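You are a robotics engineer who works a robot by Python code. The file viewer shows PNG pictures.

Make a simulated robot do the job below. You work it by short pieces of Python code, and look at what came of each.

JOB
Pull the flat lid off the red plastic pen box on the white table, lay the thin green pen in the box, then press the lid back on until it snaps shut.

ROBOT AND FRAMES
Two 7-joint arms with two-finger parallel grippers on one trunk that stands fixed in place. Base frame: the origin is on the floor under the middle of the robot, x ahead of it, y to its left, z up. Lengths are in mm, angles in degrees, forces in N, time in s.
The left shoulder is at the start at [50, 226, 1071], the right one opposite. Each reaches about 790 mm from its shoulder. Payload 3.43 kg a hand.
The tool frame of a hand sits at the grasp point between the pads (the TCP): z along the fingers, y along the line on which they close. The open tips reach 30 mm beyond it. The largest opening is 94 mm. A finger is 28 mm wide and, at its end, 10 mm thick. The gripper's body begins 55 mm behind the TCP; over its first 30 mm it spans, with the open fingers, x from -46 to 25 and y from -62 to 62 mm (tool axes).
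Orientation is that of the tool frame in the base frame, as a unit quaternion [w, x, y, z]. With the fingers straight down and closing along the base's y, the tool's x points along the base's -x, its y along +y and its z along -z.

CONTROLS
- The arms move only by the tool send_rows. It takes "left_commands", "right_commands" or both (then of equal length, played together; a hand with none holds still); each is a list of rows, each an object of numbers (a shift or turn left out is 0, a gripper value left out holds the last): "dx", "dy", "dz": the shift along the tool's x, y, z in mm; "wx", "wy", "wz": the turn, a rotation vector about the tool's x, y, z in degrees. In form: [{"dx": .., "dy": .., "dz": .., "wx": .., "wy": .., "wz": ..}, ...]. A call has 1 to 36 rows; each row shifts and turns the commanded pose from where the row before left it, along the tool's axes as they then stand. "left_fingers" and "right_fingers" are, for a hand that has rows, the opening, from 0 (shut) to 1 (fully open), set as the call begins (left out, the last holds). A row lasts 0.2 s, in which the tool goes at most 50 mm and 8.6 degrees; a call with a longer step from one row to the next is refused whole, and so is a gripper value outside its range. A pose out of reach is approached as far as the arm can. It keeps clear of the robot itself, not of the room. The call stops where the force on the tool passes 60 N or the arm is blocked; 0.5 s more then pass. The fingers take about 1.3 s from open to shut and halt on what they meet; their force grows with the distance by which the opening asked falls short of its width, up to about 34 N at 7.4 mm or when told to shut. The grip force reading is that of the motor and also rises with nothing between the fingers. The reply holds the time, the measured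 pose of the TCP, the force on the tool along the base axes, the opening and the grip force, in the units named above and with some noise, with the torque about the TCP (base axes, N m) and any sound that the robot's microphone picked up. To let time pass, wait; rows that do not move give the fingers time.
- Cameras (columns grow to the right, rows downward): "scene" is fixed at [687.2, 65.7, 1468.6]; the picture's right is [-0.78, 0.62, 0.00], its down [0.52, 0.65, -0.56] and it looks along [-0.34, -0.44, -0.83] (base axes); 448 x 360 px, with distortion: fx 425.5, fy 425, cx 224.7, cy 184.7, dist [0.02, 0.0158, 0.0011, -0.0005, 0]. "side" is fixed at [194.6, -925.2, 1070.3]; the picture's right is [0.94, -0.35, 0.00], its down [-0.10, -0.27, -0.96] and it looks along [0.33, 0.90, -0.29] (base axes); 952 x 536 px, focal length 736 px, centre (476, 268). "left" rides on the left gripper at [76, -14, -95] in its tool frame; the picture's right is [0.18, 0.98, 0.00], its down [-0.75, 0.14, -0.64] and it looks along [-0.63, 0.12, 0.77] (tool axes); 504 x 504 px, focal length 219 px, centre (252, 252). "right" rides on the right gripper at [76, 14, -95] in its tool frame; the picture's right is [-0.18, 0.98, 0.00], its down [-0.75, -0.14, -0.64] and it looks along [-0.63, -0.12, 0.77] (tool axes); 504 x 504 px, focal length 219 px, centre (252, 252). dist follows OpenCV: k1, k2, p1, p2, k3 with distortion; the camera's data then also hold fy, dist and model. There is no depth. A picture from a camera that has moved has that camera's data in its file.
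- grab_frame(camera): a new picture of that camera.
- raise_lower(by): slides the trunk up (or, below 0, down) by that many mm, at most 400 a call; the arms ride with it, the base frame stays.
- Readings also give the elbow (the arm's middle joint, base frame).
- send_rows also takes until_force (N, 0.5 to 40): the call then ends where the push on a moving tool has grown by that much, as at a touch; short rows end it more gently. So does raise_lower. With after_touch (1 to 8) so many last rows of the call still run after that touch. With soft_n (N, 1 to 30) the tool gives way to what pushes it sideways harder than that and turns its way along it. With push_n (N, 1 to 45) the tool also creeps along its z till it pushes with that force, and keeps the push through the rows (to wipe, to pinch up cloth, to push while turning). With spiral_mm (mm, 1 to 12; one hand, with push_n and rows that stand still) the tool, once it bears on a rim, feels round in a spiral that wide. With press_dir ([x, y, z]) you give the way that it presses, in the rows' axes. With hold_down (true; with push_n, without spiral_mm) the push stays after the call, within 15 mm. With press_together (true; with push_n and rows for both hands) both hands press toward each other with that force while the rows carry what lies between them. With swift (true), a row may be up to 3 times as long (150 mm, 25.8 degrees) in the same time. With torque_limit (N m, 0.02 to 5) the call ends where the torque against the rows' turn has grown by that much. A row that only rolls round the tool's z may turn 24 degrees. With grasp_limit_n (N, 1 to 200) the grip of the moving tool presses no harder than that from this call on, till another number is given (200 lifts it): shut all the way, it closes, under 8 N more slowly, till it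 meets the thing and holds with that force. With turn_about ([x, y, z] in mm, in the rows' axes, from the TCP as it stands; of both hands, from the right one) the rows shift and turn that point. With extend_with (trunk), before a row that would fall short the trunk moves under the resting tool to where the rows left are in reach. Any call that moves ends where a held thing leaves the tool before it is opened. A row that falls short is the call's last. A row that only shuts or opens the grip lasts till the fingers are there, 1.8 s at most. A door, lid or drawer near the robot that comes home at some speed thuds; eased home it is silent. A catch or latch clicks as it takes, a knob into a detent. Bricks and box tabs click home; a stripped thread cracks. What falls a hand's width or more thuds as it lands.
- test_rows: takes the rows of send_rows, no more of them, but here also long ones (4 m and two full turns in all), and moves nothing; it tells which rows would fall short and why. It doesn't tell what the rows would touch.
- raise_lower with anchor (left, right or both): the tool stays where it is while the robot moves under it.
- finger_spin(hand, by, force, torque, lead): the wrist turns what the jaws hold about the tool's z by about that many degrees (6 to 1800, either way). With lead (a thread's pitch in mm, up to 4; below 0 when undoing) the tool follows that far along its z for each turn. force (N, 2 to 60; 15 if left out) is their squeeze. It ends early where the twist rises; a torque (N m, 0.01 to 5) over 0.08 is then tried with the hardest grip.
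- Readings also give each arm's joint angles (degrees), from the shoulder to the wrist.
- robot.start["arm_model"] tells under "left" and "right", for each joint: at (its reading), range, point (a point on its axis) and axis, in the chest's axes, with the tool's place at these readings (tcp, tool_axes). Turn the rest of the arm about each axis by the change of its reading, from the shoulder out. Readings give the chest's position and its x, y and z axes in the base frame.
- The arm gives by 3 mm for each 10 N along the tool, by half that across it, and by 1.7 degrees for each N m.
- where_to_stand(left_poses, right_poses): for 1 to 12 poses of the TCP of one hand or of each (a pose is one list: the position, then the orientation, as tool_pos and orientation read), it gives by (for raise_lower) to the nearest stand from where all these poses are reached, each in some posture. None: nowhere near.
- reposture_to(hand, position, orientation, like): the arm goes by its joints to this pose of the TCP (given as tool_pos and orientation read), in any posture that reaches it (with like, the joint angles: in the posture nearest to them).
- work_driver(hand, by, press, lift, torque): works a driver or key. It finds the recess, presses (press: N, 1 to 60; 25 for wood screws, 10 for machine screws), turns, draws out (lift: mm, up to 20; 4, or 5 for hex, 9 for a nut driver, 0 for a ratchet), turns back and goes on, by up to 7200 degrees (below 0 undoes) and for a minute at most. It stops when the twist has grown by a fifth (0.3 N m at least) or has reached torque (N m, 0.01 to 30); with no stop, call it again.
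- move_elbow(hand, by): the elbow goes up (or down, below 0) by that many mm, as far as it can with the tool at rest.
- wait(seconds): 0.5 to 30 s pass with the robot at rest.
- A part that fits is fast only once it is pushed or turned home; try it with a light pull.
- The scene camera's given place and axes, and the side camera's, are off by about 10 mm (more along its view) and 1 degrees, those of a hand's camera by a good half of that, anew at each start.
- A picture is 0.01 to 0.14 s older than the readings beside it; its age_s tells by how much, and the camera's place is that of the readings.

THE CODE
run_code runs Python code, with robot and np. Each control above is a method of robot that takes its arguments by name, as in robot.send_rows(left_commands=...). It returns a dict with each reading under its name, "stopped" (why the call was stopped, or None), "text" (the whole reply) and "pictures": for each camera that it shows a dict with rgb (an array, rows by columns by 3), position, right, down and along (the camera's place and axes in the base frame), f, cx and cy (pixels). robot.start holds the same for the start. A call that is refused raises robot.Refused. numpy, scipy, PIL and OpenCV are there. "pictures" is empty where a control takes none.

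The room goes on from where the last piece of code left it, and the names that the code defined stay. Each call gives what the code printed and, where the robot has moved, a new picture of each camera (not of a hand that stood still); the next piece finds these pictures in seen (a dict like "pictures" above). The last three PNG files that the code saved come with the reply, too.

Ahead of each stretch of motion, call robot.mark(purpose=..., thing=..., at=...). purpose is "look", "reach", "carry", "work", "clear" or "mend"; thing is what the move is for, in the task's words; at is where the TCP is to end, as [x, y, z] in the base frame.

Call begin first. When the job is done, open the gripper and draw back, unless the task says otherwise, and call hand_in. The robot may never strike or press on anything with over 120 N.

Request:
begin()

```text
The code runs in /workdir/runs/start0.
time: 0.0
left_tool_pos: [403.9, -68.5, 1049.1]
left_orientation: [0.001, 0.0, 1.0, 0.0]
left_ft_force: [-0.1, 0.0, 0.6]
left_ft_torque: [0.02, 0.0, 0.0]
left_finger_gap: 94.3
left_finger_force: 0.1
left_joint angles: [105.0, 0.0, -76.8, 77.9, -77.5, 105.7, -98.6]
left_elbow: [341.6, 206.3, 1156.7]
right_tool_pos: [295.0, -380.4, 1014.7]
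right_orientation: [0.0, -0.001, 1.0, 0.0]
right_ft_force: [0.3, 0.2, -0.7]
right_ft_torque: [-0.02, 0.02, -0.03]
right_finger_gap: 93.8
right_finger_force: 0.1
right_joint angles: [-0.2, 92.0, 27.9, 123.4, -72.2, 111.6, -142.7]
right_elbow: [67.2, -527.8, 1091.2]
trunk travel left (down, up): [-99.0, 168.0]
chest position: [0.8, -0.9, 1071.2]
chest axes: [[1.0, 0.0, 0.0], [0.0, 1.0, 0.0], [0.0, 0.0, 1.0]]
at 0 s; pictures: scene, right, left, side
```

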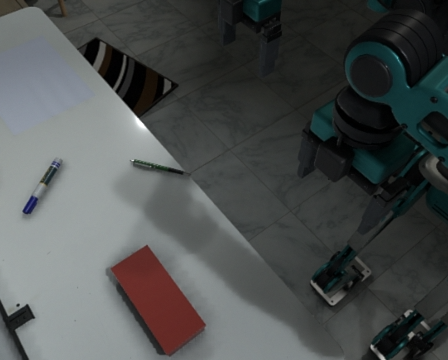

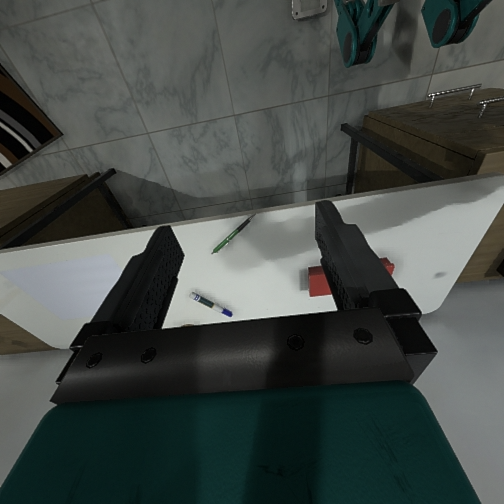

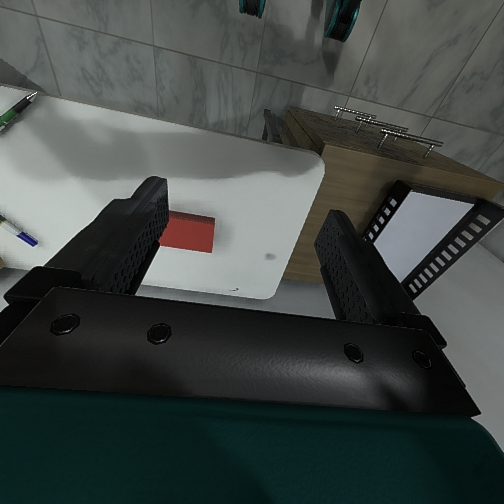

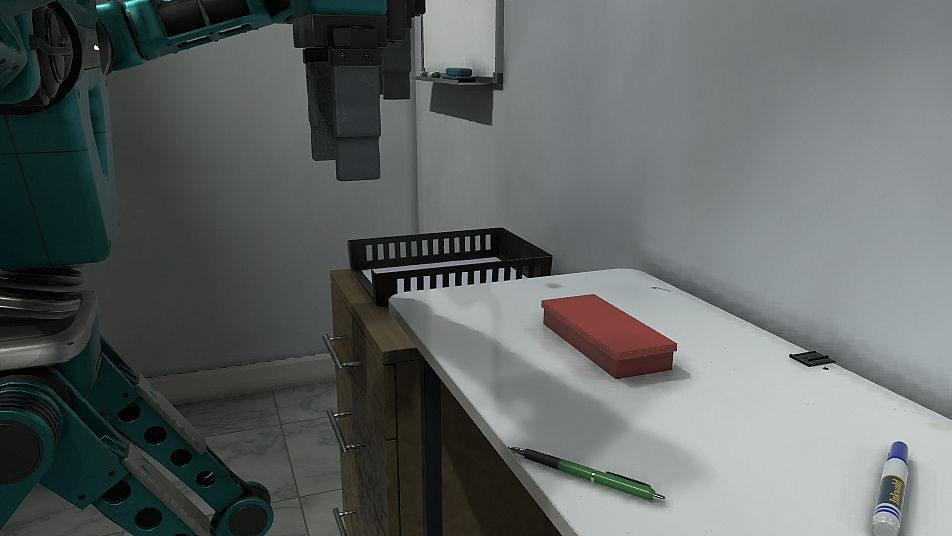

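```python
from PIL import Image
import cv2
S=robot.start
print(S.keys())
for k,p in S['pictures'].items():
    print(k,{a:(b if a!='rgb' else b.shape) for a,b in p.items()})
print(S['arm_model'])
def crop(p,box,s,name):
    im=Image.fromarray(p['rgb'] if isinstance(p,dict) else p).crop(box)
    im=im.resize((im.width*s,im.height*s),Image.BICUBIC); im.save(name)
P=S['pictures']
crop(P['side'],(520,275,700,395),6,'a.png')
crop(P['scene'],(95,230,225,360),7,'b.png')
crop(P['side'],(495,425,685,520),6,'c.png')
```

```text
dict_keys(['stopped', 'text', 'time', 'left_tool_pos', 'left_orientation', 'left_ft_force', 'left_ft_torque', 'left_finger_gap', 'left_finger_force', 'left_joint angles', 'left_elbow', 'right_tool_pos', 'right_orientation', 'right_ft_force', 'right_ft_torque', 'right_finger_gap', 'right_finger_force', 'right_joint angles', 'right_elbow', 'trunk travel left (down, up)', 'chest position', 'chest axes', 'pictures', 'arm_model'])
scene {'position': array([ 687.2,   65.7, 1468.6]), 'right': array([-0.7848,  0.6198,  0.    ]), 'down': array([ 0.5154,  0.6526, -0.5554]), 'along': array([-0.3442, -0.4359, -0.8316]), 'f': 425.5, 'cx': 224.7, 'cy': 184.7, 'fy': 425.0, 'dist': array([ 0.02  ,  0.0158,  0.0011, -0.0005,  0.    ]), 'model': 'radial', 'age_s': 0.043, 'rgb': (360, 448, 3)}
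right {'position': array([ 219.1, -365.8, 1110.1]), 'right': array([0.1845, 0.9828, 0.0012]), 'down': array([ 0.7535, -0.1422,  0.6419]), 'along': array([ 0.6311, -0.1175, -0.7668]), 'f': 219.1, 'cx': 252.0, 'cy': 252.0, 'age_s': 0.016, 'rgb': (504, 504, 3)}
left {'position': array([ 328.3,  -82.5, 1142.6]), 'right': array([-0.1849,  0.9828,  0.001 ]), 'down': array([0.753 , 0.141 , 0.6427]), 'along': array([ 0.6315,  0.1195, -0.7661]), 'f': 219.1, 'cx': 252.0, 'cy': 252.0, 'age_s': 0.027, 'rgb': (504, 504, 3)}
side {'position': array([ 194.6, -925.2, 1070.3]), 'right': array([ 0.9369, -0.3496,  0.    ]), 'down': array([-0.1019, -0.2731, -0.9566]), 'along': array([ 0.3344,  0.8962, -0.2915]), 'f': 736.3, 'cx': 476.0, 'cy': 268.0, 'age_s': 0.032, 'rgb': (536, 952, 3)}
{'left': {'at': [105.05, 0.01, -76.81, 77.92, -77.54, 105.66, -98.62], 'range': [[-66.0, 170.0], [-23.0, 147.0], [-147.0, 147.0], [2.0, 144.0], [-164.0, 164.0], [-115.0, 115.0], [-172.0, 172.0]], 'point': [[50.0, 161.2, 0.0], [50.0, 225.6, 0.0], [138.0, 225.6, 23.7], [342.2, 206.2, 83.3], [374.9, 120.7, 112.8], [403.8, -69.6, 166.8], [403.8, -69.6, 111.8]], 'axis': [[0.0, -1.0, 0.0], [-0.2596, 0.0, 0.9657], [-0.9657, -0.0002, -0.2596], [0.2528, -0.2282, -0.9402], [-0.1444, 0.952, -0.2699], [0.9887, 0.15, 0.0], [0.0, 0.0, 1.0]], 'slides': [False, False, False, False, False, False, False], 'tcp': [403.8, -69.6, -23.2], 'tool_axes': [[-1.0, -0.0001, 0.0], [-0.0001, 1.0, 0.0], [0.0, 0.0, -1.0]]}, 'right': {'at': [-0.25, 92.03, 27.89, 123.37, -72.18, 111.57, -142.74], 'range': [[-66.0, 170.0], [-23.0, 147.0], [-147.0, 147.0], [2.0, 144.0], [-164.0, 164.0], [-115.0, 115.0], [-172.0, 172.0]], 'point': [[50.0, -161.2, 0.0], [50.0, -225.6, 0.0], [50.0, -316.7, 3.2], [67.8, -528.9, 20.0], [147.1, -492.4, 60.3], [295.0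, -379.7, 133.9], [295.0, -379.7, 78.9]], 'axis': [[0.0, -1.0, 0.0], [-1.0, 0.0, 0.0043], [0.0002, -0.9994, 0.0354], [-0.464, 0.0313, 0.8853], [0.7398, 0.5635, 0.3678], [-0.6059, 0.7955, 0.0], [0.0001, 0.0, -1.0]], 'slides': [False, False, False, False, False, False, False], 'tcp': [295.0, -379.7, -56.1], 'tool_axes': [[-1.0, -0.0007, -0.0001], [-0.0007, 1.0, 0.0], [0.0001, 0.0, -1.0]]}}
at 0 s; pictures: a.png, b.png, c.png
```

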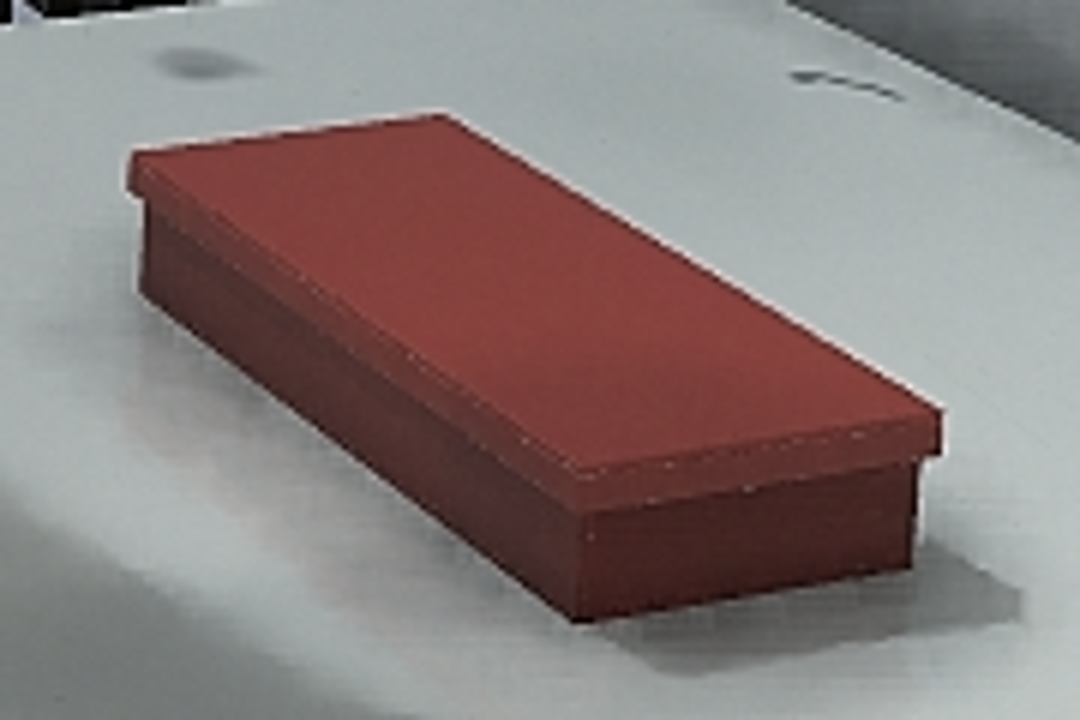

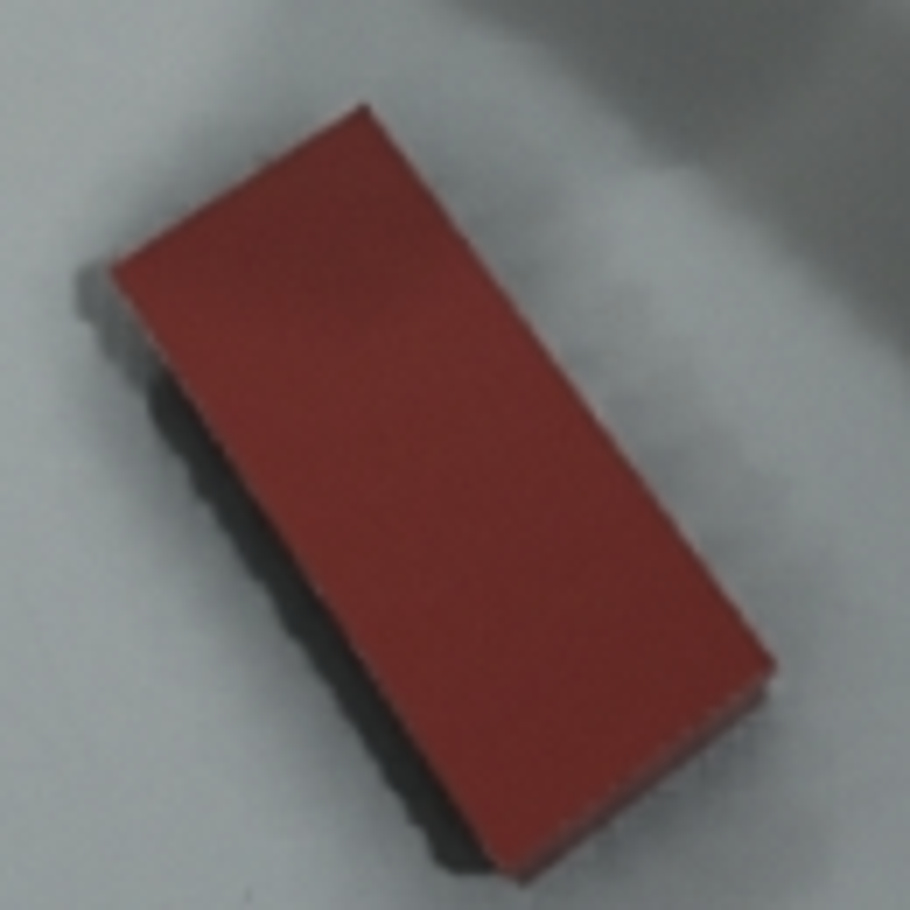

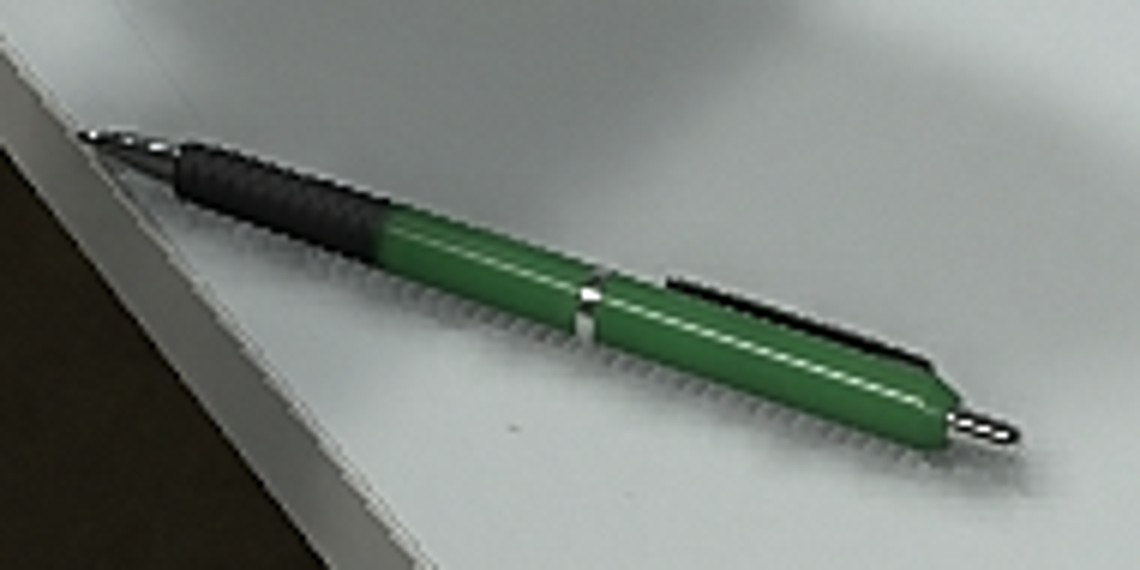

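```python
crop(P['right'],(170,195,410,335),5,'a.png')
crop(P['left'],(0,80,300,310),4,'b.png')
crop(P['scene'],(0,140,210,350),5,'c.png')
```

```text
at 0 s; pictures: a.png, b.png, c.png
```

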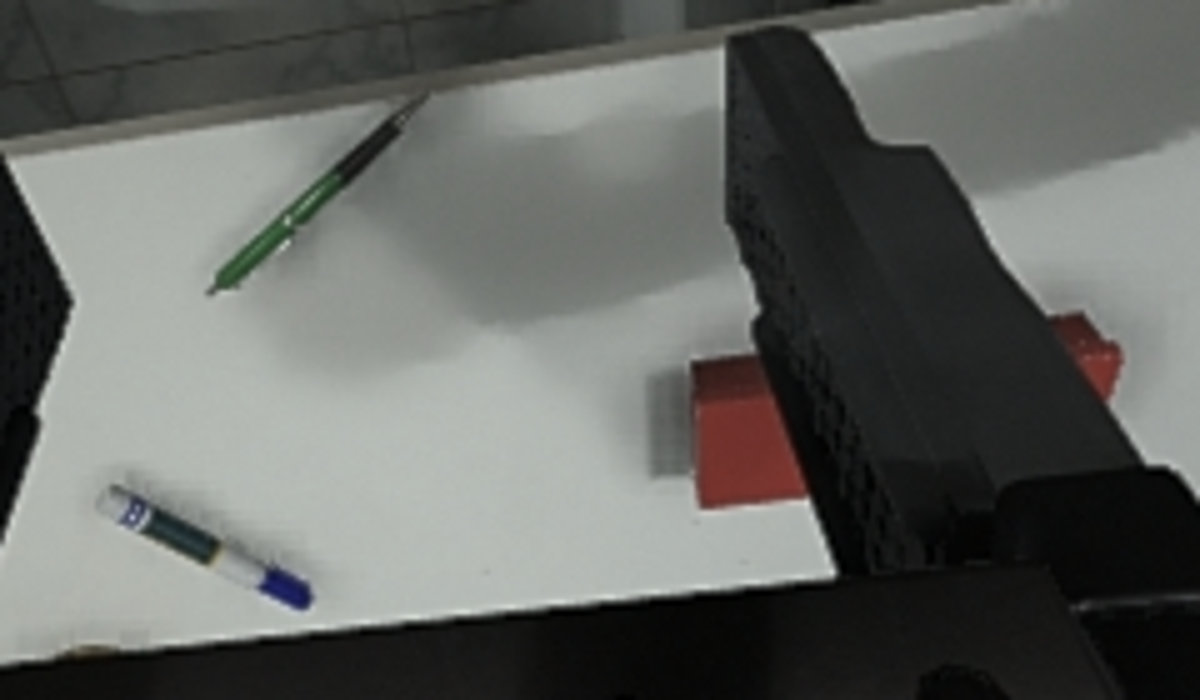

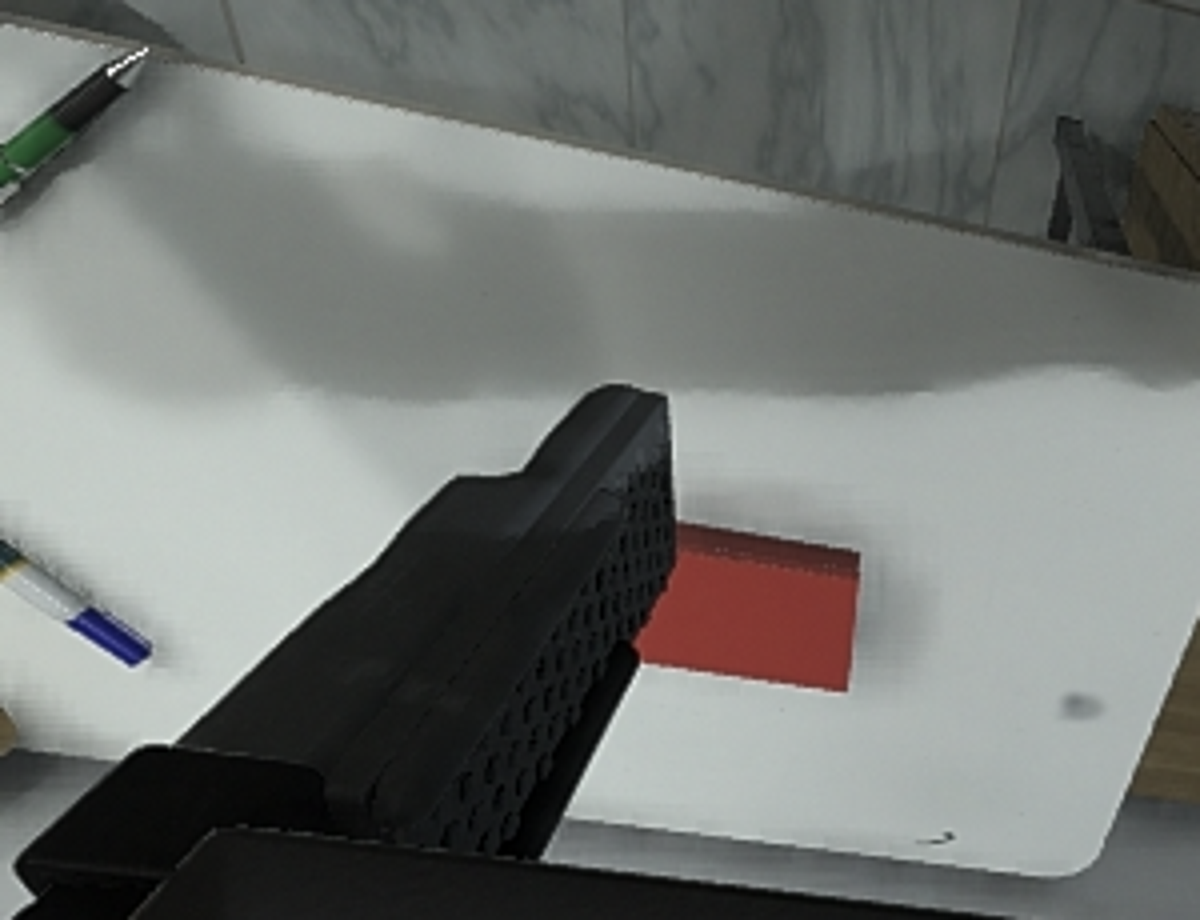

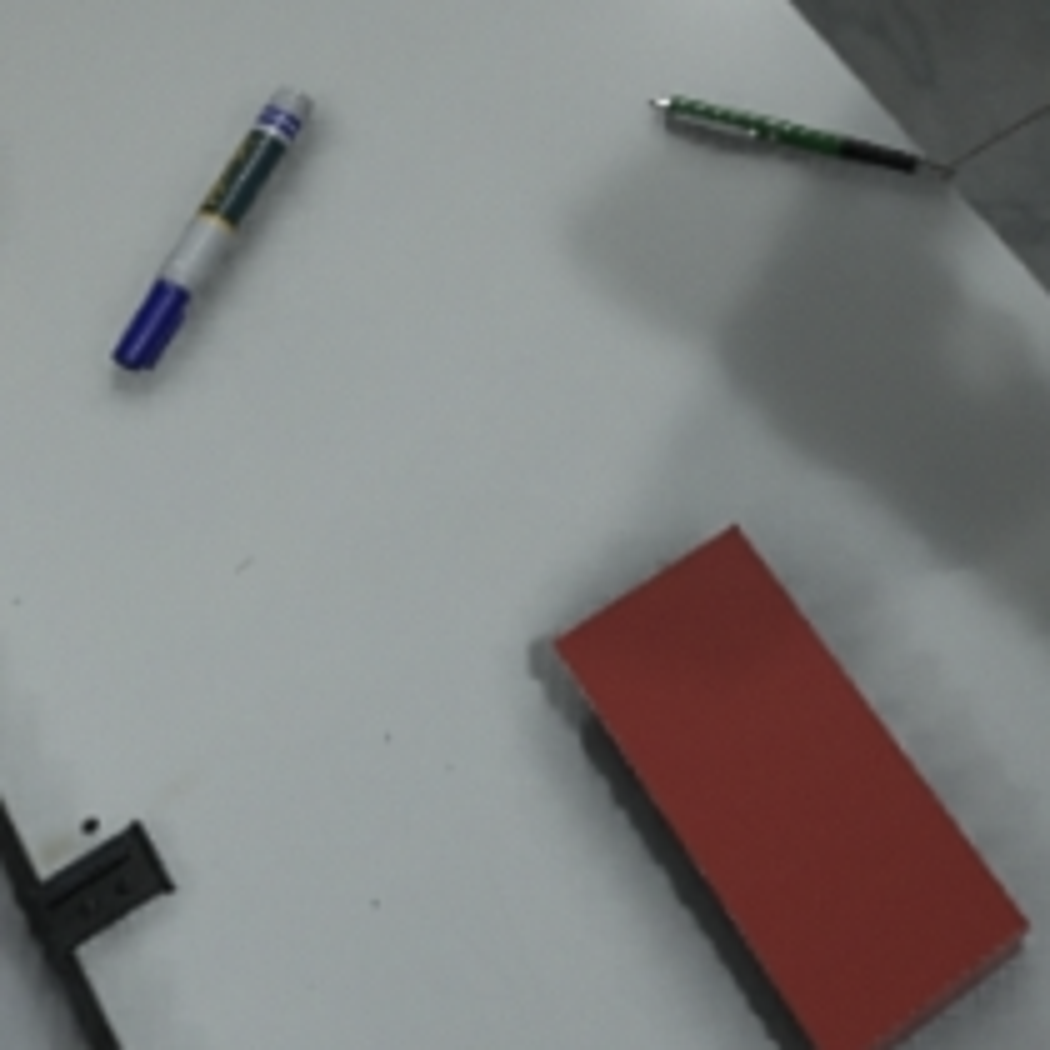

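```python
from scipy.spatial.transform import Rotation as Rot
from scipy.optimize import least_squares
np.set_printoptions(precision=2,suppress=True,linewidth=160)
def camR(p): 
    M=np.array([p['right'],p['down'],p['along']]).T
    U,_,Vt=np.linalg.svd(M); return U@Vt
def proj(p,X,c=np.zeros(6)):
    R0=camR(p); R=R0@Rot.from_rotvec(np.radians(c[3:])).as_matrix(); t=p['position']+R0@c[:3]
    q=(np.atleast_2d(X)-t)@R; x=q[:,0]/q[:,2]; y=q[:,1]/q[:,2]
    if 'dist' in p:
        k1,k2,p1,p2,k3=p['dist']; r2=x*x+y*y; g=1+k1*r2+k2*r2**2+k3*r2**3
        x,y=x*g+2*p1*x*y+p2*(r2+2*x*x), y*g+p1*(r2+2*y*y)+2*p2*x*y
    return np.c_[p['f']*x+p['cx'],p.get('fy',p['f'])*y+p['cy']]
def ray(p,uv,c=np.zeros(6)):
    R0=camR(p); R=R0@Rot.from_rotvec(np.radians(c[3:])).as_matrix(); t=p['position']+R0@c[:3]
    K=np.array([[p['f'],0,p['cx']],[0,p.get('fy',p['f']),p['cy']],[0,0,1]])
    xy=cv2.undistortPoints(np.array(uv,float).reshape(1,1,2),K,p.get('dist',np.zeros(5))).ravel()
    d=R@np.r_[xy,1]; return t,d/np.linalg.norm(d)
def onz(p,uv,z,c=np.zeros(6)):
    t,d=ray(p,uv,c); return t+d*(z-t[2])/d[2]
def cc(o,s,d): return {k:(o[0]+v[0]/s,o[1]+v[1]/s) for k,v in d.items()}
obs=[]
obs.append(('side',P['side'],{**cc((520,275),6,dict(A=(582,472),B=(944,410),C=(443,113),D=(131,152),Ab=(577,624),Bb=(911,567),Db=(139,291),As=(582,514),Bs=(942,453),Ds=(128,188))),**cc((495,425),6,dict(tip=(79,134),btn=(1021,437),ring=(589,305),grn=(385,236))),**cc((520,275),6,dict(spot=(200,63),mk=(802,77)))}))
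obs.append(('scene',P['scene'],{**cc((95,230),7,dict(A=(365,102),B=(108,270),C=(508,876),D=(778,665))),**cc((0,140),5,dict(tip=(953,175),btn=(649,103),grn=(842,148),cap=(172,286),org=(218,221)))}))
obs.append(('right',P['right'],cc((170,195),5,dict(A=(694,400),B=(701,508),D=(1123,358),Ab=(693,361),Db=(1082,313),tip=(430,94),btn=(207,294),ring=(290,221),grn=(338,177),cap=(268,579),org=(217,553)))))
obs.append(('left',P['left'],cc((0,80),4,dict(D=(859,580),C=(847,692),Db=(860,551),tip=(149,48),grn=(60,122),cap=(80,615),org=(12,570),spot=(1080,706),mk=(950,837)))))
cams=['side','scene','right','left']
free=['tip','btn','ring','grn','cap','org','spot','mk']
hz=dict(tip=5,btn=5,ring=5,grn=5,cap=9,org=9,spot=0,mk=0)
def boxpts(b):
    cx,cy,yaw,L,W,zt,H,sk,ov=b
    R=Rot.from_euler('z',yaw,degrees=True).as_matrix(); o={}
    for n,(sx,sy) in dict(A=(-1,-1),B=(1,-1),C=(1,1),D=(-1,1)).items():
        o[n]=R@[sx*W/2,sy*L/2,0]+[cx,cy,zt+H]
        o[n+'s']=R@[sx*W/2,sy*L/2,0]+[cx,cy,zt+H-sk]
        o[n+'b']=R@[sx*(W/2-ov),sy*(L/2-ov),0]+[cx,cy,zt]
    return o
def res(x,show=False):
    C={n:x[6*i:6*i+6] for i,n in enumerate(cams)}; b=x[24:33]; pts=boxpts(b)
    for i,n in enumerate(free): pts[n]=x[33+3*i:36+3*i]
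    r=[]
    for cn,p,d in obs:
        for k,uv in d.items():
            e=proj(p,pts[k],C[cn])[0]-uv; r+=list(e/0.5)
            if show: print(cn,k,e)
    for n in cams:
        s=np.array([6,6,10,.6,.6,.6]) if n in('side','scene') else np.array([3.5,3.5,5,.35,.35,.35])
        r+=list(C[n]/s)
    for n in free: r.append((pts[n][2]-b[5]-hz[n])/1.0)
    return np.array(r)
x0=np.r_[np.zeros(24),[620,-120,0,180,75,750,30,8,3],np.tile([500,-350,750],len(free))]
sol=least_squares(res,x0); x=sol.x; res(x,True)
cov=np.linalg.inv(sol.jac.T@sol.jac); sd=np.sqrt(np.diag(cov))
print(x[:24].reshape(4,6)); print(x[24:33],sd[24:33]); print(dict(zip(free,x[33:].reshape(-1,3))))
CC={n:x[6*i:6*i+6] for i,n in enumerate(cams)}
crop(P['side'],(285,30,435,200),6,'a.png')
crop(P['scene'],(205,0,448,250),4,'b.png')
```

```text
side A [-0.09 -0.4 ]
side B [0.12 0.48]
side C [-0.06  0.19]
side D [-0.24  0.13]
side Ab [-0.01 -0.22]
side Bb [ 0.06 -0.18]
side Db [0.46 0.02]
side As [-0.51 -0.31]
side Bs [-0.12  0.2 ]
side Ds [0.09 0.1 ]
side tip [-0.44  0.08]
side btn [-0.23  0.28]
side ring [ 0.19 -0.05]
side grn [ 0.68 -0.14]
side spot [ 0.04 -0.01]
side mk [ 0.09 -0.21]
scene A [-0.3   0.16]
scene B [-0.15 -0.21]
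scene C [-0.09 -0.22]
scene D [-0.04  0.11]
scene tip [0.56 0.12]
scene btn [-0.3  -0.44]
scene grn [ 0.25 -0.39]
scene cap [0.29 0.62]
scene org [-0.2   0.22]
right A [0.56 1.09]
right B [-0.38  0.37]
right D [ 0.24 -1.07]
right Ab [-0.72  0.18]
right Db [ 0.27 -0.3 ]
right tip [-0.39  0.33]
right btn [0.62 0.67]
right ring [ 0.09 -0.61]
right grn [ 0.5 -0.4]
right cap [-0.73 -0.28]
right org [-0.21 -0.18]
left D [-0.24  0.01]
left C [0.04 0.04]
left Db [0.12 0.14]
left tip [-0.32  0.79]
left grn [ 0.24 -0.72]
left cap [-0.09  0.35]
left org [ 0.11 -0.29]
left spot [ 0.03 -0.07]
left mk [ 0.01 -0.28]
[[-1.31  0.37  6.17  0.67  0.18 -0.05]
 [-6.44 -2.91 -6.28  0.49  0.02 -0.66]
 [ 2.39 -4.74 -9.27  0.3   0.09 -0.26]
 [-3.51  2.33  7.42 -0.05 -0.04 -0.25]]
[ 626.18 -206.34   -0.04  183.93   75.62  733.9    30.82    8.07    2.58] [4.01 2.84 0.25 1.69 0.82 4.41 0.5  0.47 0.3 ]
{'tip': array([ 423.3 , -393.78,  738.3 ]), 'btn': array([ 506.62, -507.39,  739.06]), 'ring': array([ 470.15, -460.89,  739.32]), 'grn': array([ 452.84, -435.32,  739.1 ]), 'cap': array([ 708.1 , -536.61,  743.49]), 'org': array([ 680.47, -556.57,  743.66]), 'spot': array([674.98,  24.25, 733.93]), 'mk': array([810.81, -36.28, 733.65])}
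at 0 s; pictures: a.png, b.png
```

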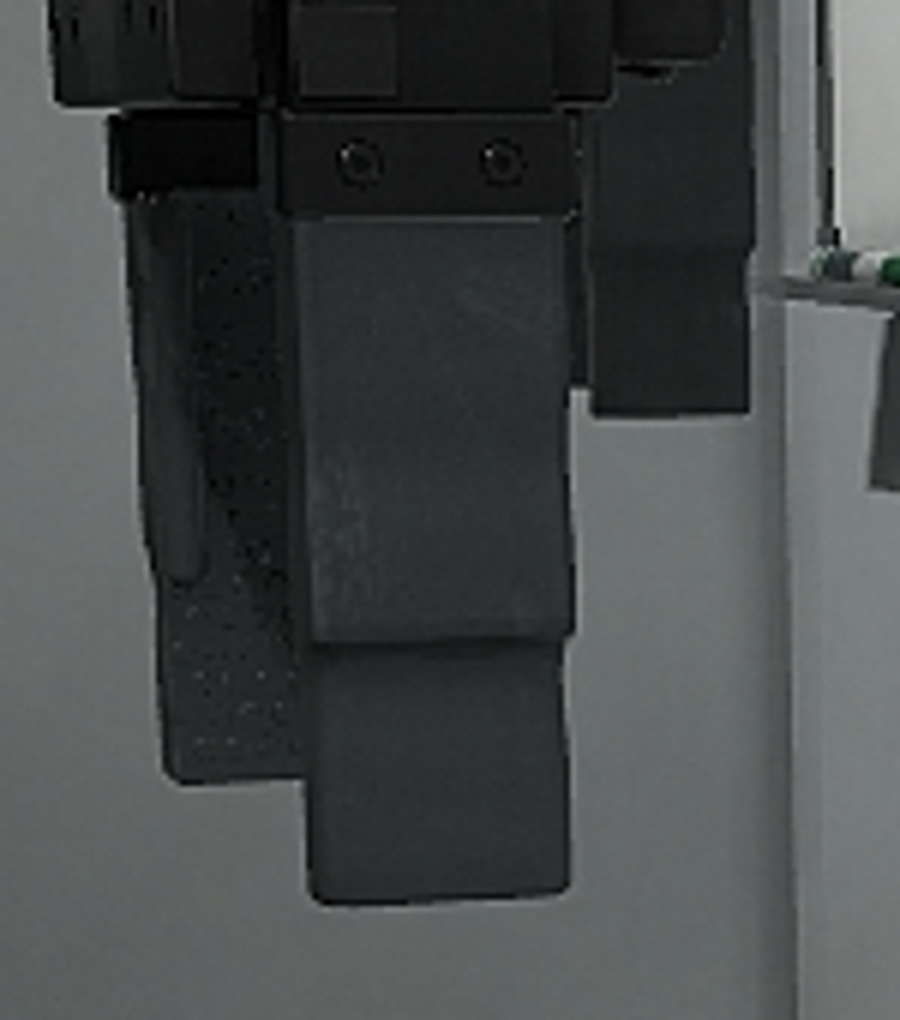

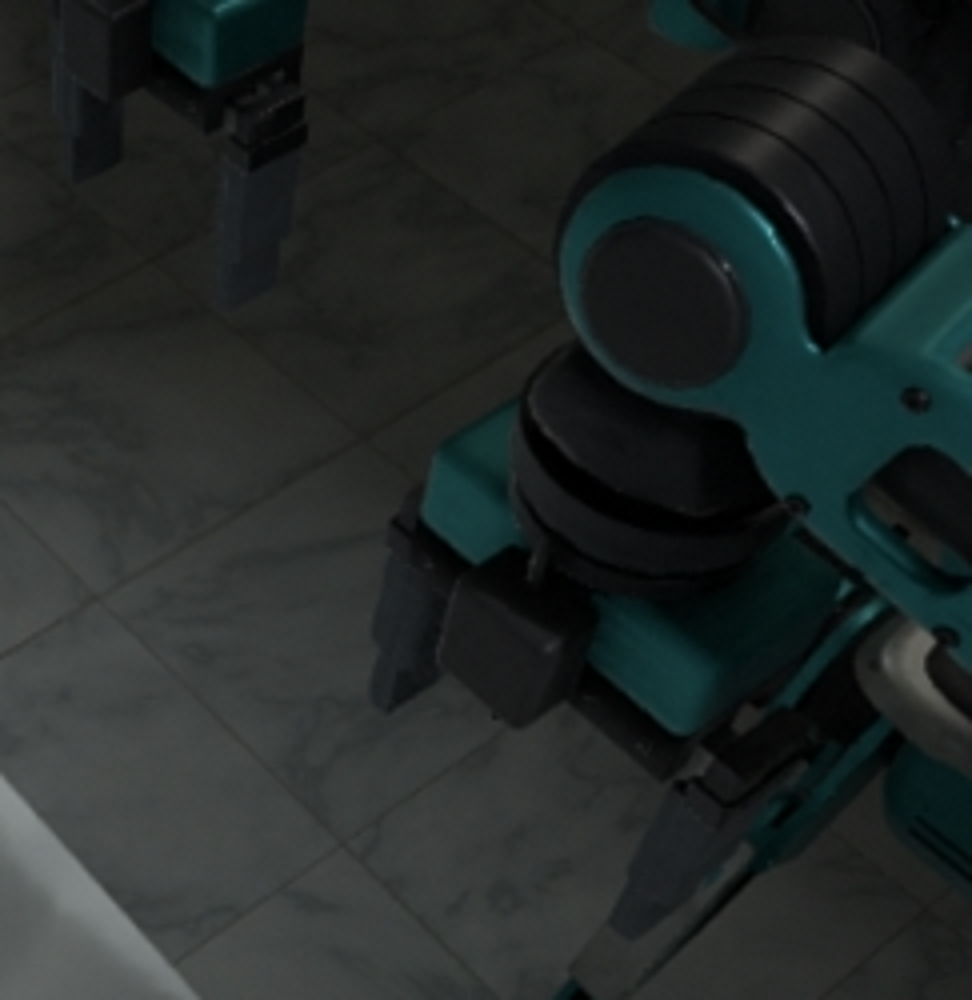

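```python
def q2R(q): return Rot.from_quat([q[1],q[2],q[3],q[0]]).as_matrix()
def R2q(R):
    q=Rot.from_matrix(R).as_quat(); return [float(q[3]),float(q[0]),float(q[1]),float(q[2])]
def pose(r,h): return np.array(r[h+'_tool_pos'],float),q2R(r[h+'_orientation'])
def tips(r,h):
    p,R=pose(r,h); g=r[h+'_finger_gap']/2
    return {(sx,sy,o):p+R@[sx*14,sy*(g+10*o),30] for sy in(-1,1) for sx in(-1,1) for o in(0,1)}
from PIL import ImageDraw
def cropd(p,box,s,name,pts=(),c=np.zeros(6),lines=(),gain=1):
    a=np.clip((p['rgb']/255.)**(1/gain)*255,0,255).astype(np.uint8)
    im=Image.fromarray(a).crop(box); im=im.resize((im.width*s,im.height*s),Image.BICUBIC); d=ImageDraw.Draw(im)
    for X in pts:
        u=(proj(p,X,c)[0]-box[:2])*s; d.ellipse([u[0]-2,u[1]-2,u[0]+2,u[1]+2],fill=(255,255,0))
    for X,Y in lines:
        u=(proj(p,X,c)[0]-box[:2])*s; v=(proj(p,Y,c)[0]-box[:2])*s; d.line([*u,*v],fill=(0,255,255))
    im.save(name)
T=list(tips(S,'right').values())+list(tips(S,'left').values())
cropd(P['side'],(285,30,435,200),6,'a.png',T,CC['side'],gain=1.5)
cropd(P['scene'],(205,0,448,250),4,'b.png',T,CC['scene'],gain=1.8)
cropd(P['right'],(120,180,380,300),5,'c.png',list(tips(S,'right').values()),CC['right'],gain=1.8)
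for uv in [(43,12),(140,120),(191,178),(260,255),(344,354)]: print('edge',onz(P['scene'],uv,734,CC['scene']))
for uv in [(391,302),(450,374),(508,445),(580,530),(420,290),(620,268)]: print('edge side',onz(P['side'],uv,734,CC['side']))
def Rdown(yaw): return Rot.from_euler('z',yaw,degrees=True).as_matrix()@np.diag([-1.,1,-1])
def Rhor(yaw,pitch=0): # tool z along +X turned by yaw, camera up
    return Rot.from_euler('z',yaw,degrees=True).as_matrix()@Rot.from_euler('y',pitch,degrees=True).as_matrix()@np.array([[0,0,1.],[0,-1,0],[1,0,0]])
def row(p0,R0,p1,R1):
    d=R0.T@(np.array(p1)-p0); w=np.degrees(Rot.from_matrix(R0.T@R1).as_rotvec())
    return dict(zip(['dx','dy','dz','wx','wy','wz'],map(float,np.r_[d,w])))
def rows_of(ps): return [row(*ps[i],*ps[i+1]) for i in range(len(ps)-1)]
pr=pose(S,'right'); pl=pose(S,'left')
for yaw in(-90,90):
    t=robot.test_rows(right_commands=rows_of([pr,(np.array([626,-206,840.]),Rdown(yaw)),(np.array([626,-206,788.]),Rdown(yaw))])); print(yaw,t)
```

```text
edge [  425.6  -1124.67   734.  ]
edge [ 424.98 -599.21  734.  ]
edge [ 426.35 -390.47  734.  ]
edge [ 425.69 -165.01  734.  ]
edge [430.93  54.78 734.  ]
edge side [427.94  34.3  734.  ]
edge side [ 428.15 -222.35  734.  ]
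edge side [ 428.13 -383.16  734.  ]
edge side [ 429.86 -513.44  734.  ]
edge side [481.33  72.41 734.  ]
edge side [818.05  70.8  734.  ]
-90 {'stopped': None, 'text': 'right hand would fall short: row 1, 2 (row 1: joint 1, 2 at its end (1 is at the shoulder); short by 102.0 mm and 22.0 degrees; another posture of the arm reaches the last pose; with extend_with the robot looks for a place from which the rows are in reach)', 'right hand would fall short': 'row 1, 2 (row 1: joint 1, 2 at its end (1 is at the shoulder); short by 102.0 mm and 22.0 degrees; another posture of the arm reaches the last pose; with extend_with the robot looks for a place from which the rows are in reach)', 'pictures': {}}
90 {'stopped': None, 'text': 'right hand would fall short: row 1, 2 (row 1: joint 1, 7 at its end (1 is at the shoulder); short by 254.0 mm and 56.0 degrees; another posture of the arm reaches the last pose; with extend_with the robot looks for a place from which the rows are in reach)', 'right hand would fall short': 'row 1, 2 (row 1: joint 1, 7 at its end (1 is at the shoulder); short by 254.0 mm and 56.0 degrees; another posture of the arm reaches the last pose; with extend_with the robot looks for a place from which the rows are in reach)', 'pictures': {}}
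at 0 s; pictures: scene, side, a.png, b.png, c.png
```

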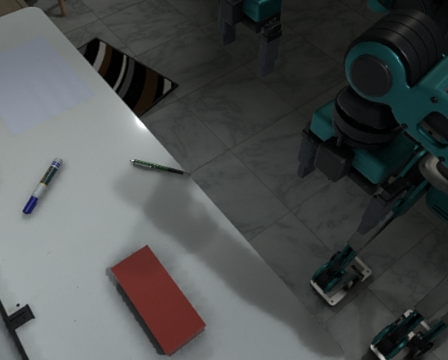

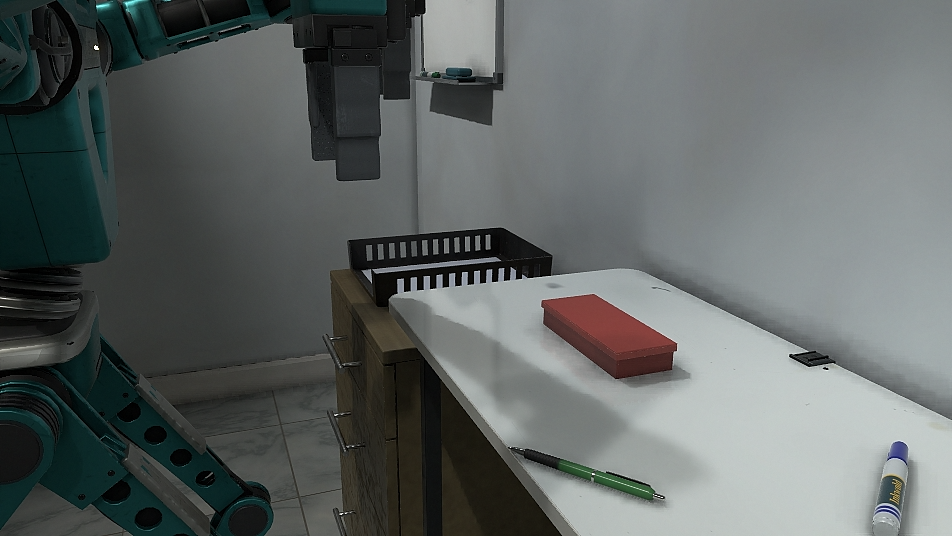

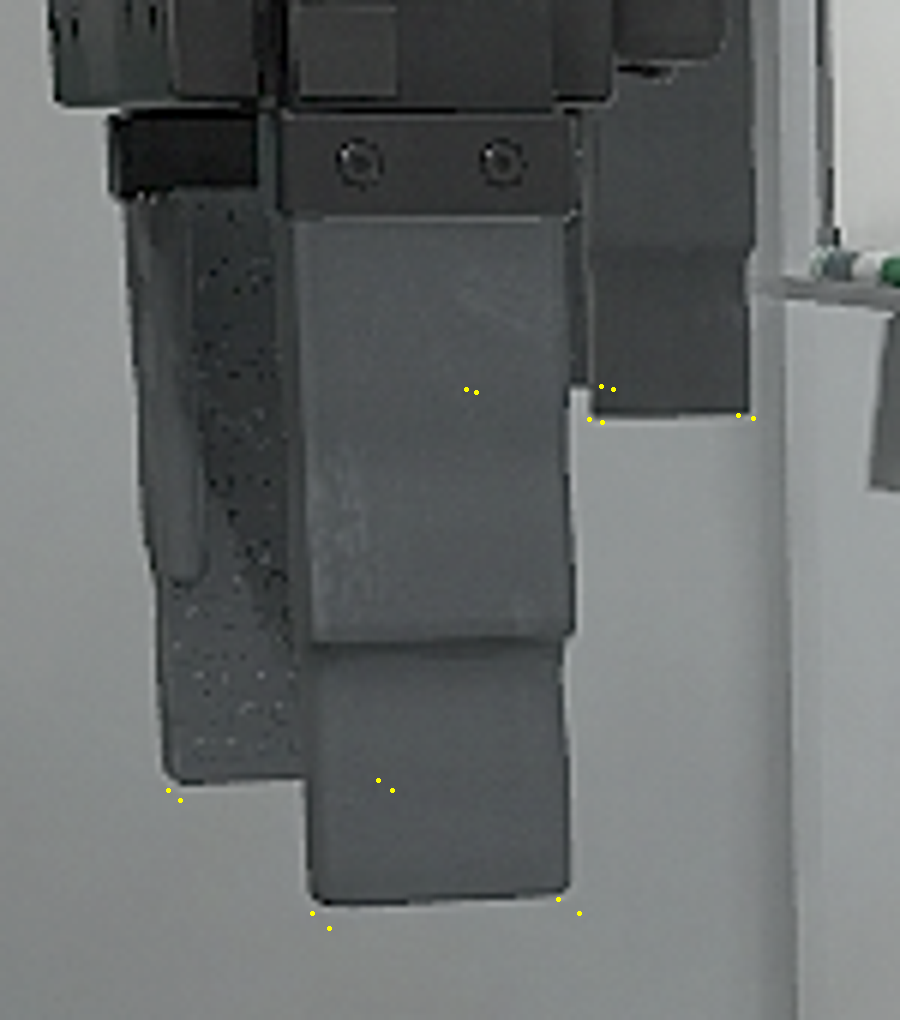

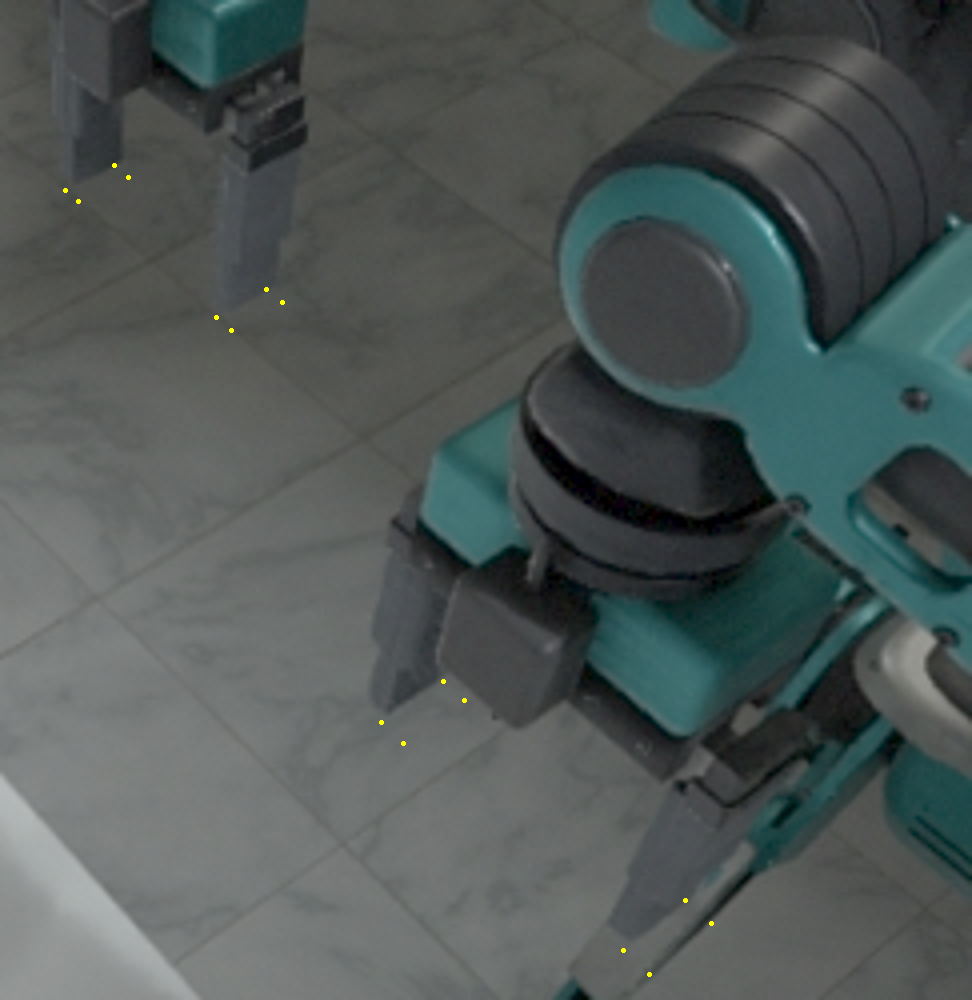

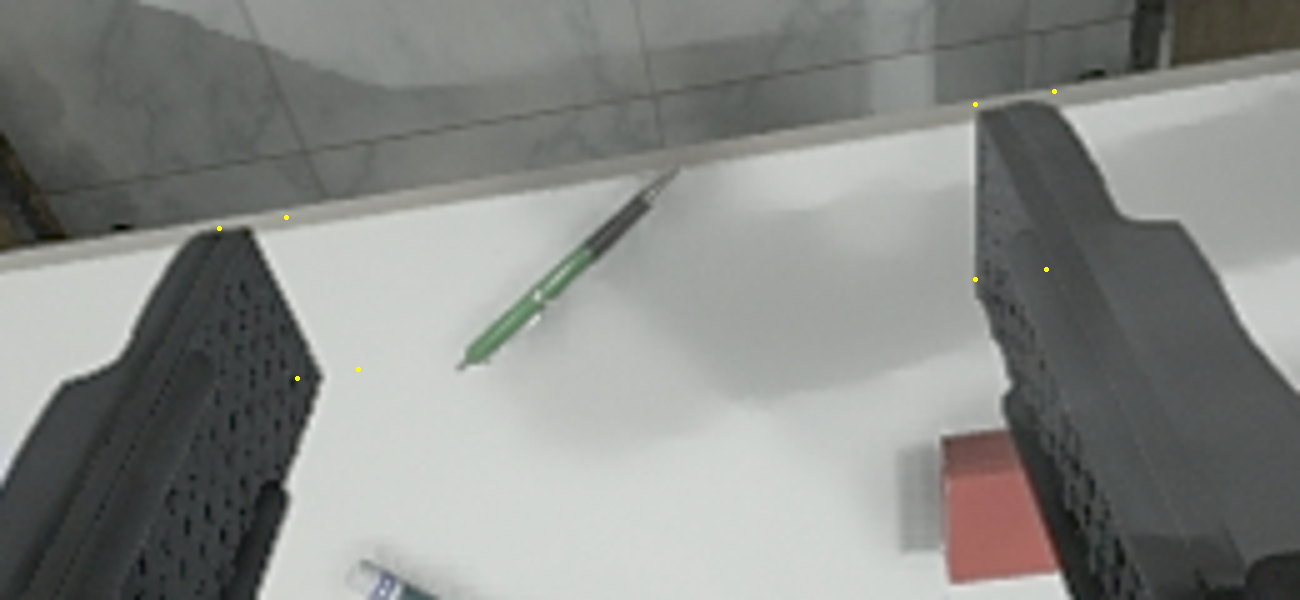

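```python
AM=S['arm_model']
def rv(a,t):
    a=np.array(a,float); a/=np.linalg.norm(a); K=np.array([[0,-a[2],a[1]],[a[2],0,-a[0]],[-a[1],a[0],0]])
    return np.eye(3)+np.sin(t)*K+(1-np.cos(t))*K@K
def fk(h,q,chest=np.array([0.8,-0.9,1071.2])):
    m=AM[h]; R=np.eye(3); t=np.array(chest,float); pts=[]
    for i in range(7):
        p=np.array(m['point'][i]); pts.append(R@p+t)
        Ri=rv(m['axis'][i],np.radians(q[i]-m['at'][i])); t=t+R@(p-Ri@p); R=R@Ri
    return R@np.array(m['tcp'])+t, R@np.array(m['tool_axes']).T, np.array(pts)
def ik(h,p,R,q0,chest=np.array([0.8,-0.9,1071.2]),w=0.003):
    rg=np.array(AM[h]['range'])
    def f(q):
        a,B,_=fk(h,q,chest); return np.r_[a-p,200*Rot.from_matrix(B@R.T).as_rotvec(),w*(q-q0)]
    s=least_squares(f,np.clip(q0,rg[:,0]+1,rg[:,1]-1),bounds=(rg[:,0],rg[:,1]),max_nfev=60)
    return s.x,np.linalg.norm(s.fun[:6])
rng=np.random.default_rng(0)
def sols(h,p,R,dz=0,n=25):
    rg=np.array(AM[h]['range']); o=[]
    for i in range(n):
        ch=np.array([0.8,-0.9,1071.2+dz]); q,e=ik(h,np.array(p,float),R,rng.uniform(rg[:,0],rg[:,1]),ch)
        if e<1: o.append(np.r_[q,fk(h,q,ch)[2][3]])
    o=np.array(o); return o[np.argsort(o[:,2])].round(0) if len(o) else o
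for dz in(0,-90):
  for yaw in(-90,90):
    print(dz,yaw); print(sols('right',[626,-206,788],Rdown(yaw),dz))
```

```text
0 -90
[[  95.    7. -147.   34.  -37.   67.  -77.  354. -254. 1080.]
 [  86.   14. -107.   34.  -78.   77.  -71.  349. -282. 1042.]
 [  82.   15.  -96.   34.   92.  -80.  110.  347. -285. 1030.]
 [  81.   15.  -92.   34.  -91.   81.  -70.  346. -285. 1025.]
 [  74.   13.  -66.   34. -116.   88.  -72.  341. -279.  996.]
 [  70.   11.  -50.   34. -130.   92.  -75.  338. -270.  981.]
 [  68.    9.  -42.   34.   42.  -94.  104.  337. -263.  974.]
 [  65.    3.  -16.   34. -164.   98.  -83.  333. -236.  958.]
 [  67.  -13.   38.   34.  141.   94.  -99.  333. -172.  971.]
 [  87.  -18.  113.   34. -109.  -75.   75.  345. -152. 1049.]
 [  90.  -16.  122.   34. -118.  -72.   76.  347. -157. 1059.]
 [  94.  -13.  142.   34.   42.   68. -100.  350. -172. 1077.]]
0 90
[[  89.   13. -119.   34.  115.  -73.  -72.  351. -277. 1056.]
 [  88.   13. -115.   34.  -69.   74.  109.  350. -279. 1052.]
 [  86.   14. -108.   34.  104.  -76.  -71.  349. -282. 1044.]
 [  81.   15.  -90.   34.  -93.   81.  110.  346. -285. 1023.]
 [  78.   15.  -81.   34.   79.  -84.  -71.  344. -284. 1013.]
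 [  75.   14.  -70.   34. -112.   87.  108.  342. -281. 1000.]
 [  69.   10.  -44.   34. -137.   93.  104.  337. -264.  975.]
 [  65.    3.  -17.   34. -163.   97.   97.  334. -237.  959.]
 [  64.   -6.   15.   34.  164.   98.   87.  332. -197.  958.]
 [  64.   -6.   15.   34.  164.   98.   87.  332. -197.  958.]
 [  75.  -18.   70.   34.  110.   87.   76.  338. -151. 1002.]
 [  88.  -18.  114.   34.   70.   74.   75.  345. -153. 1051.]
 [  90.  -16.  122.   34.   63.   72.   76.  347. -157. 1059.]]
-90 -90
[[ 102.   13. -130.   40.  127.  -77.  108.  346. -281. 1032.]
 [  99.   15. -120.   40.  118.  -80.  110.  346. -289. 1020.]
 [  97.   16. -111.   40.  -71.   83.  -69.  346. -294. 1008.]
 [  96.   17. -108.   40.  -74.   84.  -68.  346. -296. 1004.]
 [  94.   17. -103.   40.  -79.   85.  -68.  346. -297.  997.]
 [  94.   17. -103.   40.  -79.   85.  -68.  346. -297.  997.]
 [  81.   16.  -64.   40.   67.  -98.  111.  346. -292.  945.]
 [  81.   15.  -62.   40. -115.   99.  -70.  346. -290.  942.]
 [  72.    6.  -24.   40.   26. -108.  101.  344. -250.  904.]
 [  70.   -6.   10.   40.  -12. -110.   88.  342. -200.  898.]
 [  71.   -7.   14.   40.  164.  109.  -93.  342. -194.  899.]
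 [  71.   -7.   14.   40.  -16. -109.   87.  342. -194.  899.]
 [  71.   -8.   16.   40.  161.  109.  -94.  342. -191.  900.]
 [  74.  -13.   34.   40.  -38. -106.   80.  341. -167.  913.]
 [  74.  -14.   35.   40.  141.  106. -101.  341. -165.  914.]
 [  77.  -18.   51.   40.  -55. -102.   76.  341. -150.  929.]
 [  79.  -19.   57.   40.  -60. -100.   74.  341. -145.  937.]
 [  89.  -22.   89.   40.  -89.  -90.   72.  341. -133.  978.]
 [ 106.  -14.  145.   40. -141.  -74.   79.  342. -165. 1046.]]
-90 90
[[  97.   16. -111.   40.  -71.   83.  111.  346. -294. 1009.]
 [  95.   17. -105.   40.  -76.   85.  112.  346. -297. 1001.]
 [  94.   17. -103.   40.  101.  -85.  -68.  346. -297.  997.]
 [  94.   17. -103.   40.  101.  -86.  -68.  346. -297.  997.]
 [  93.   17.  -99.   40.  -82.   87.  112.  346. -298.  992.]
 [  93.   17.  -99.   40.  -82.   87.  112.  346. -298.  991.]
 [  87.   17.  -81.   40.  -98.   93.  112.  346. -298.  967.]
 [  83.   17.  -71.   40.   72.  -96.  -69.  346. -295.  953.]
 [  82.   16.  -68.   40.   70.  -97.  -69.  346. -294.  949.]
 [  77.   13.  -47.   40.   50. -103.  -72.  345. -278.  924.]
 [  83.  -20.   68.   40.  109.   97.   73.  341. -138.  951.]
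 [ 102.  -18.  129.   40. -125.  -78. -105.  341. -149. 1029.]
 [ 102.  -18.  129.   40.   55.   78.   76.  341. -149. 1030.]]
at 0 s; pictures: none, as the robot has not moved
```

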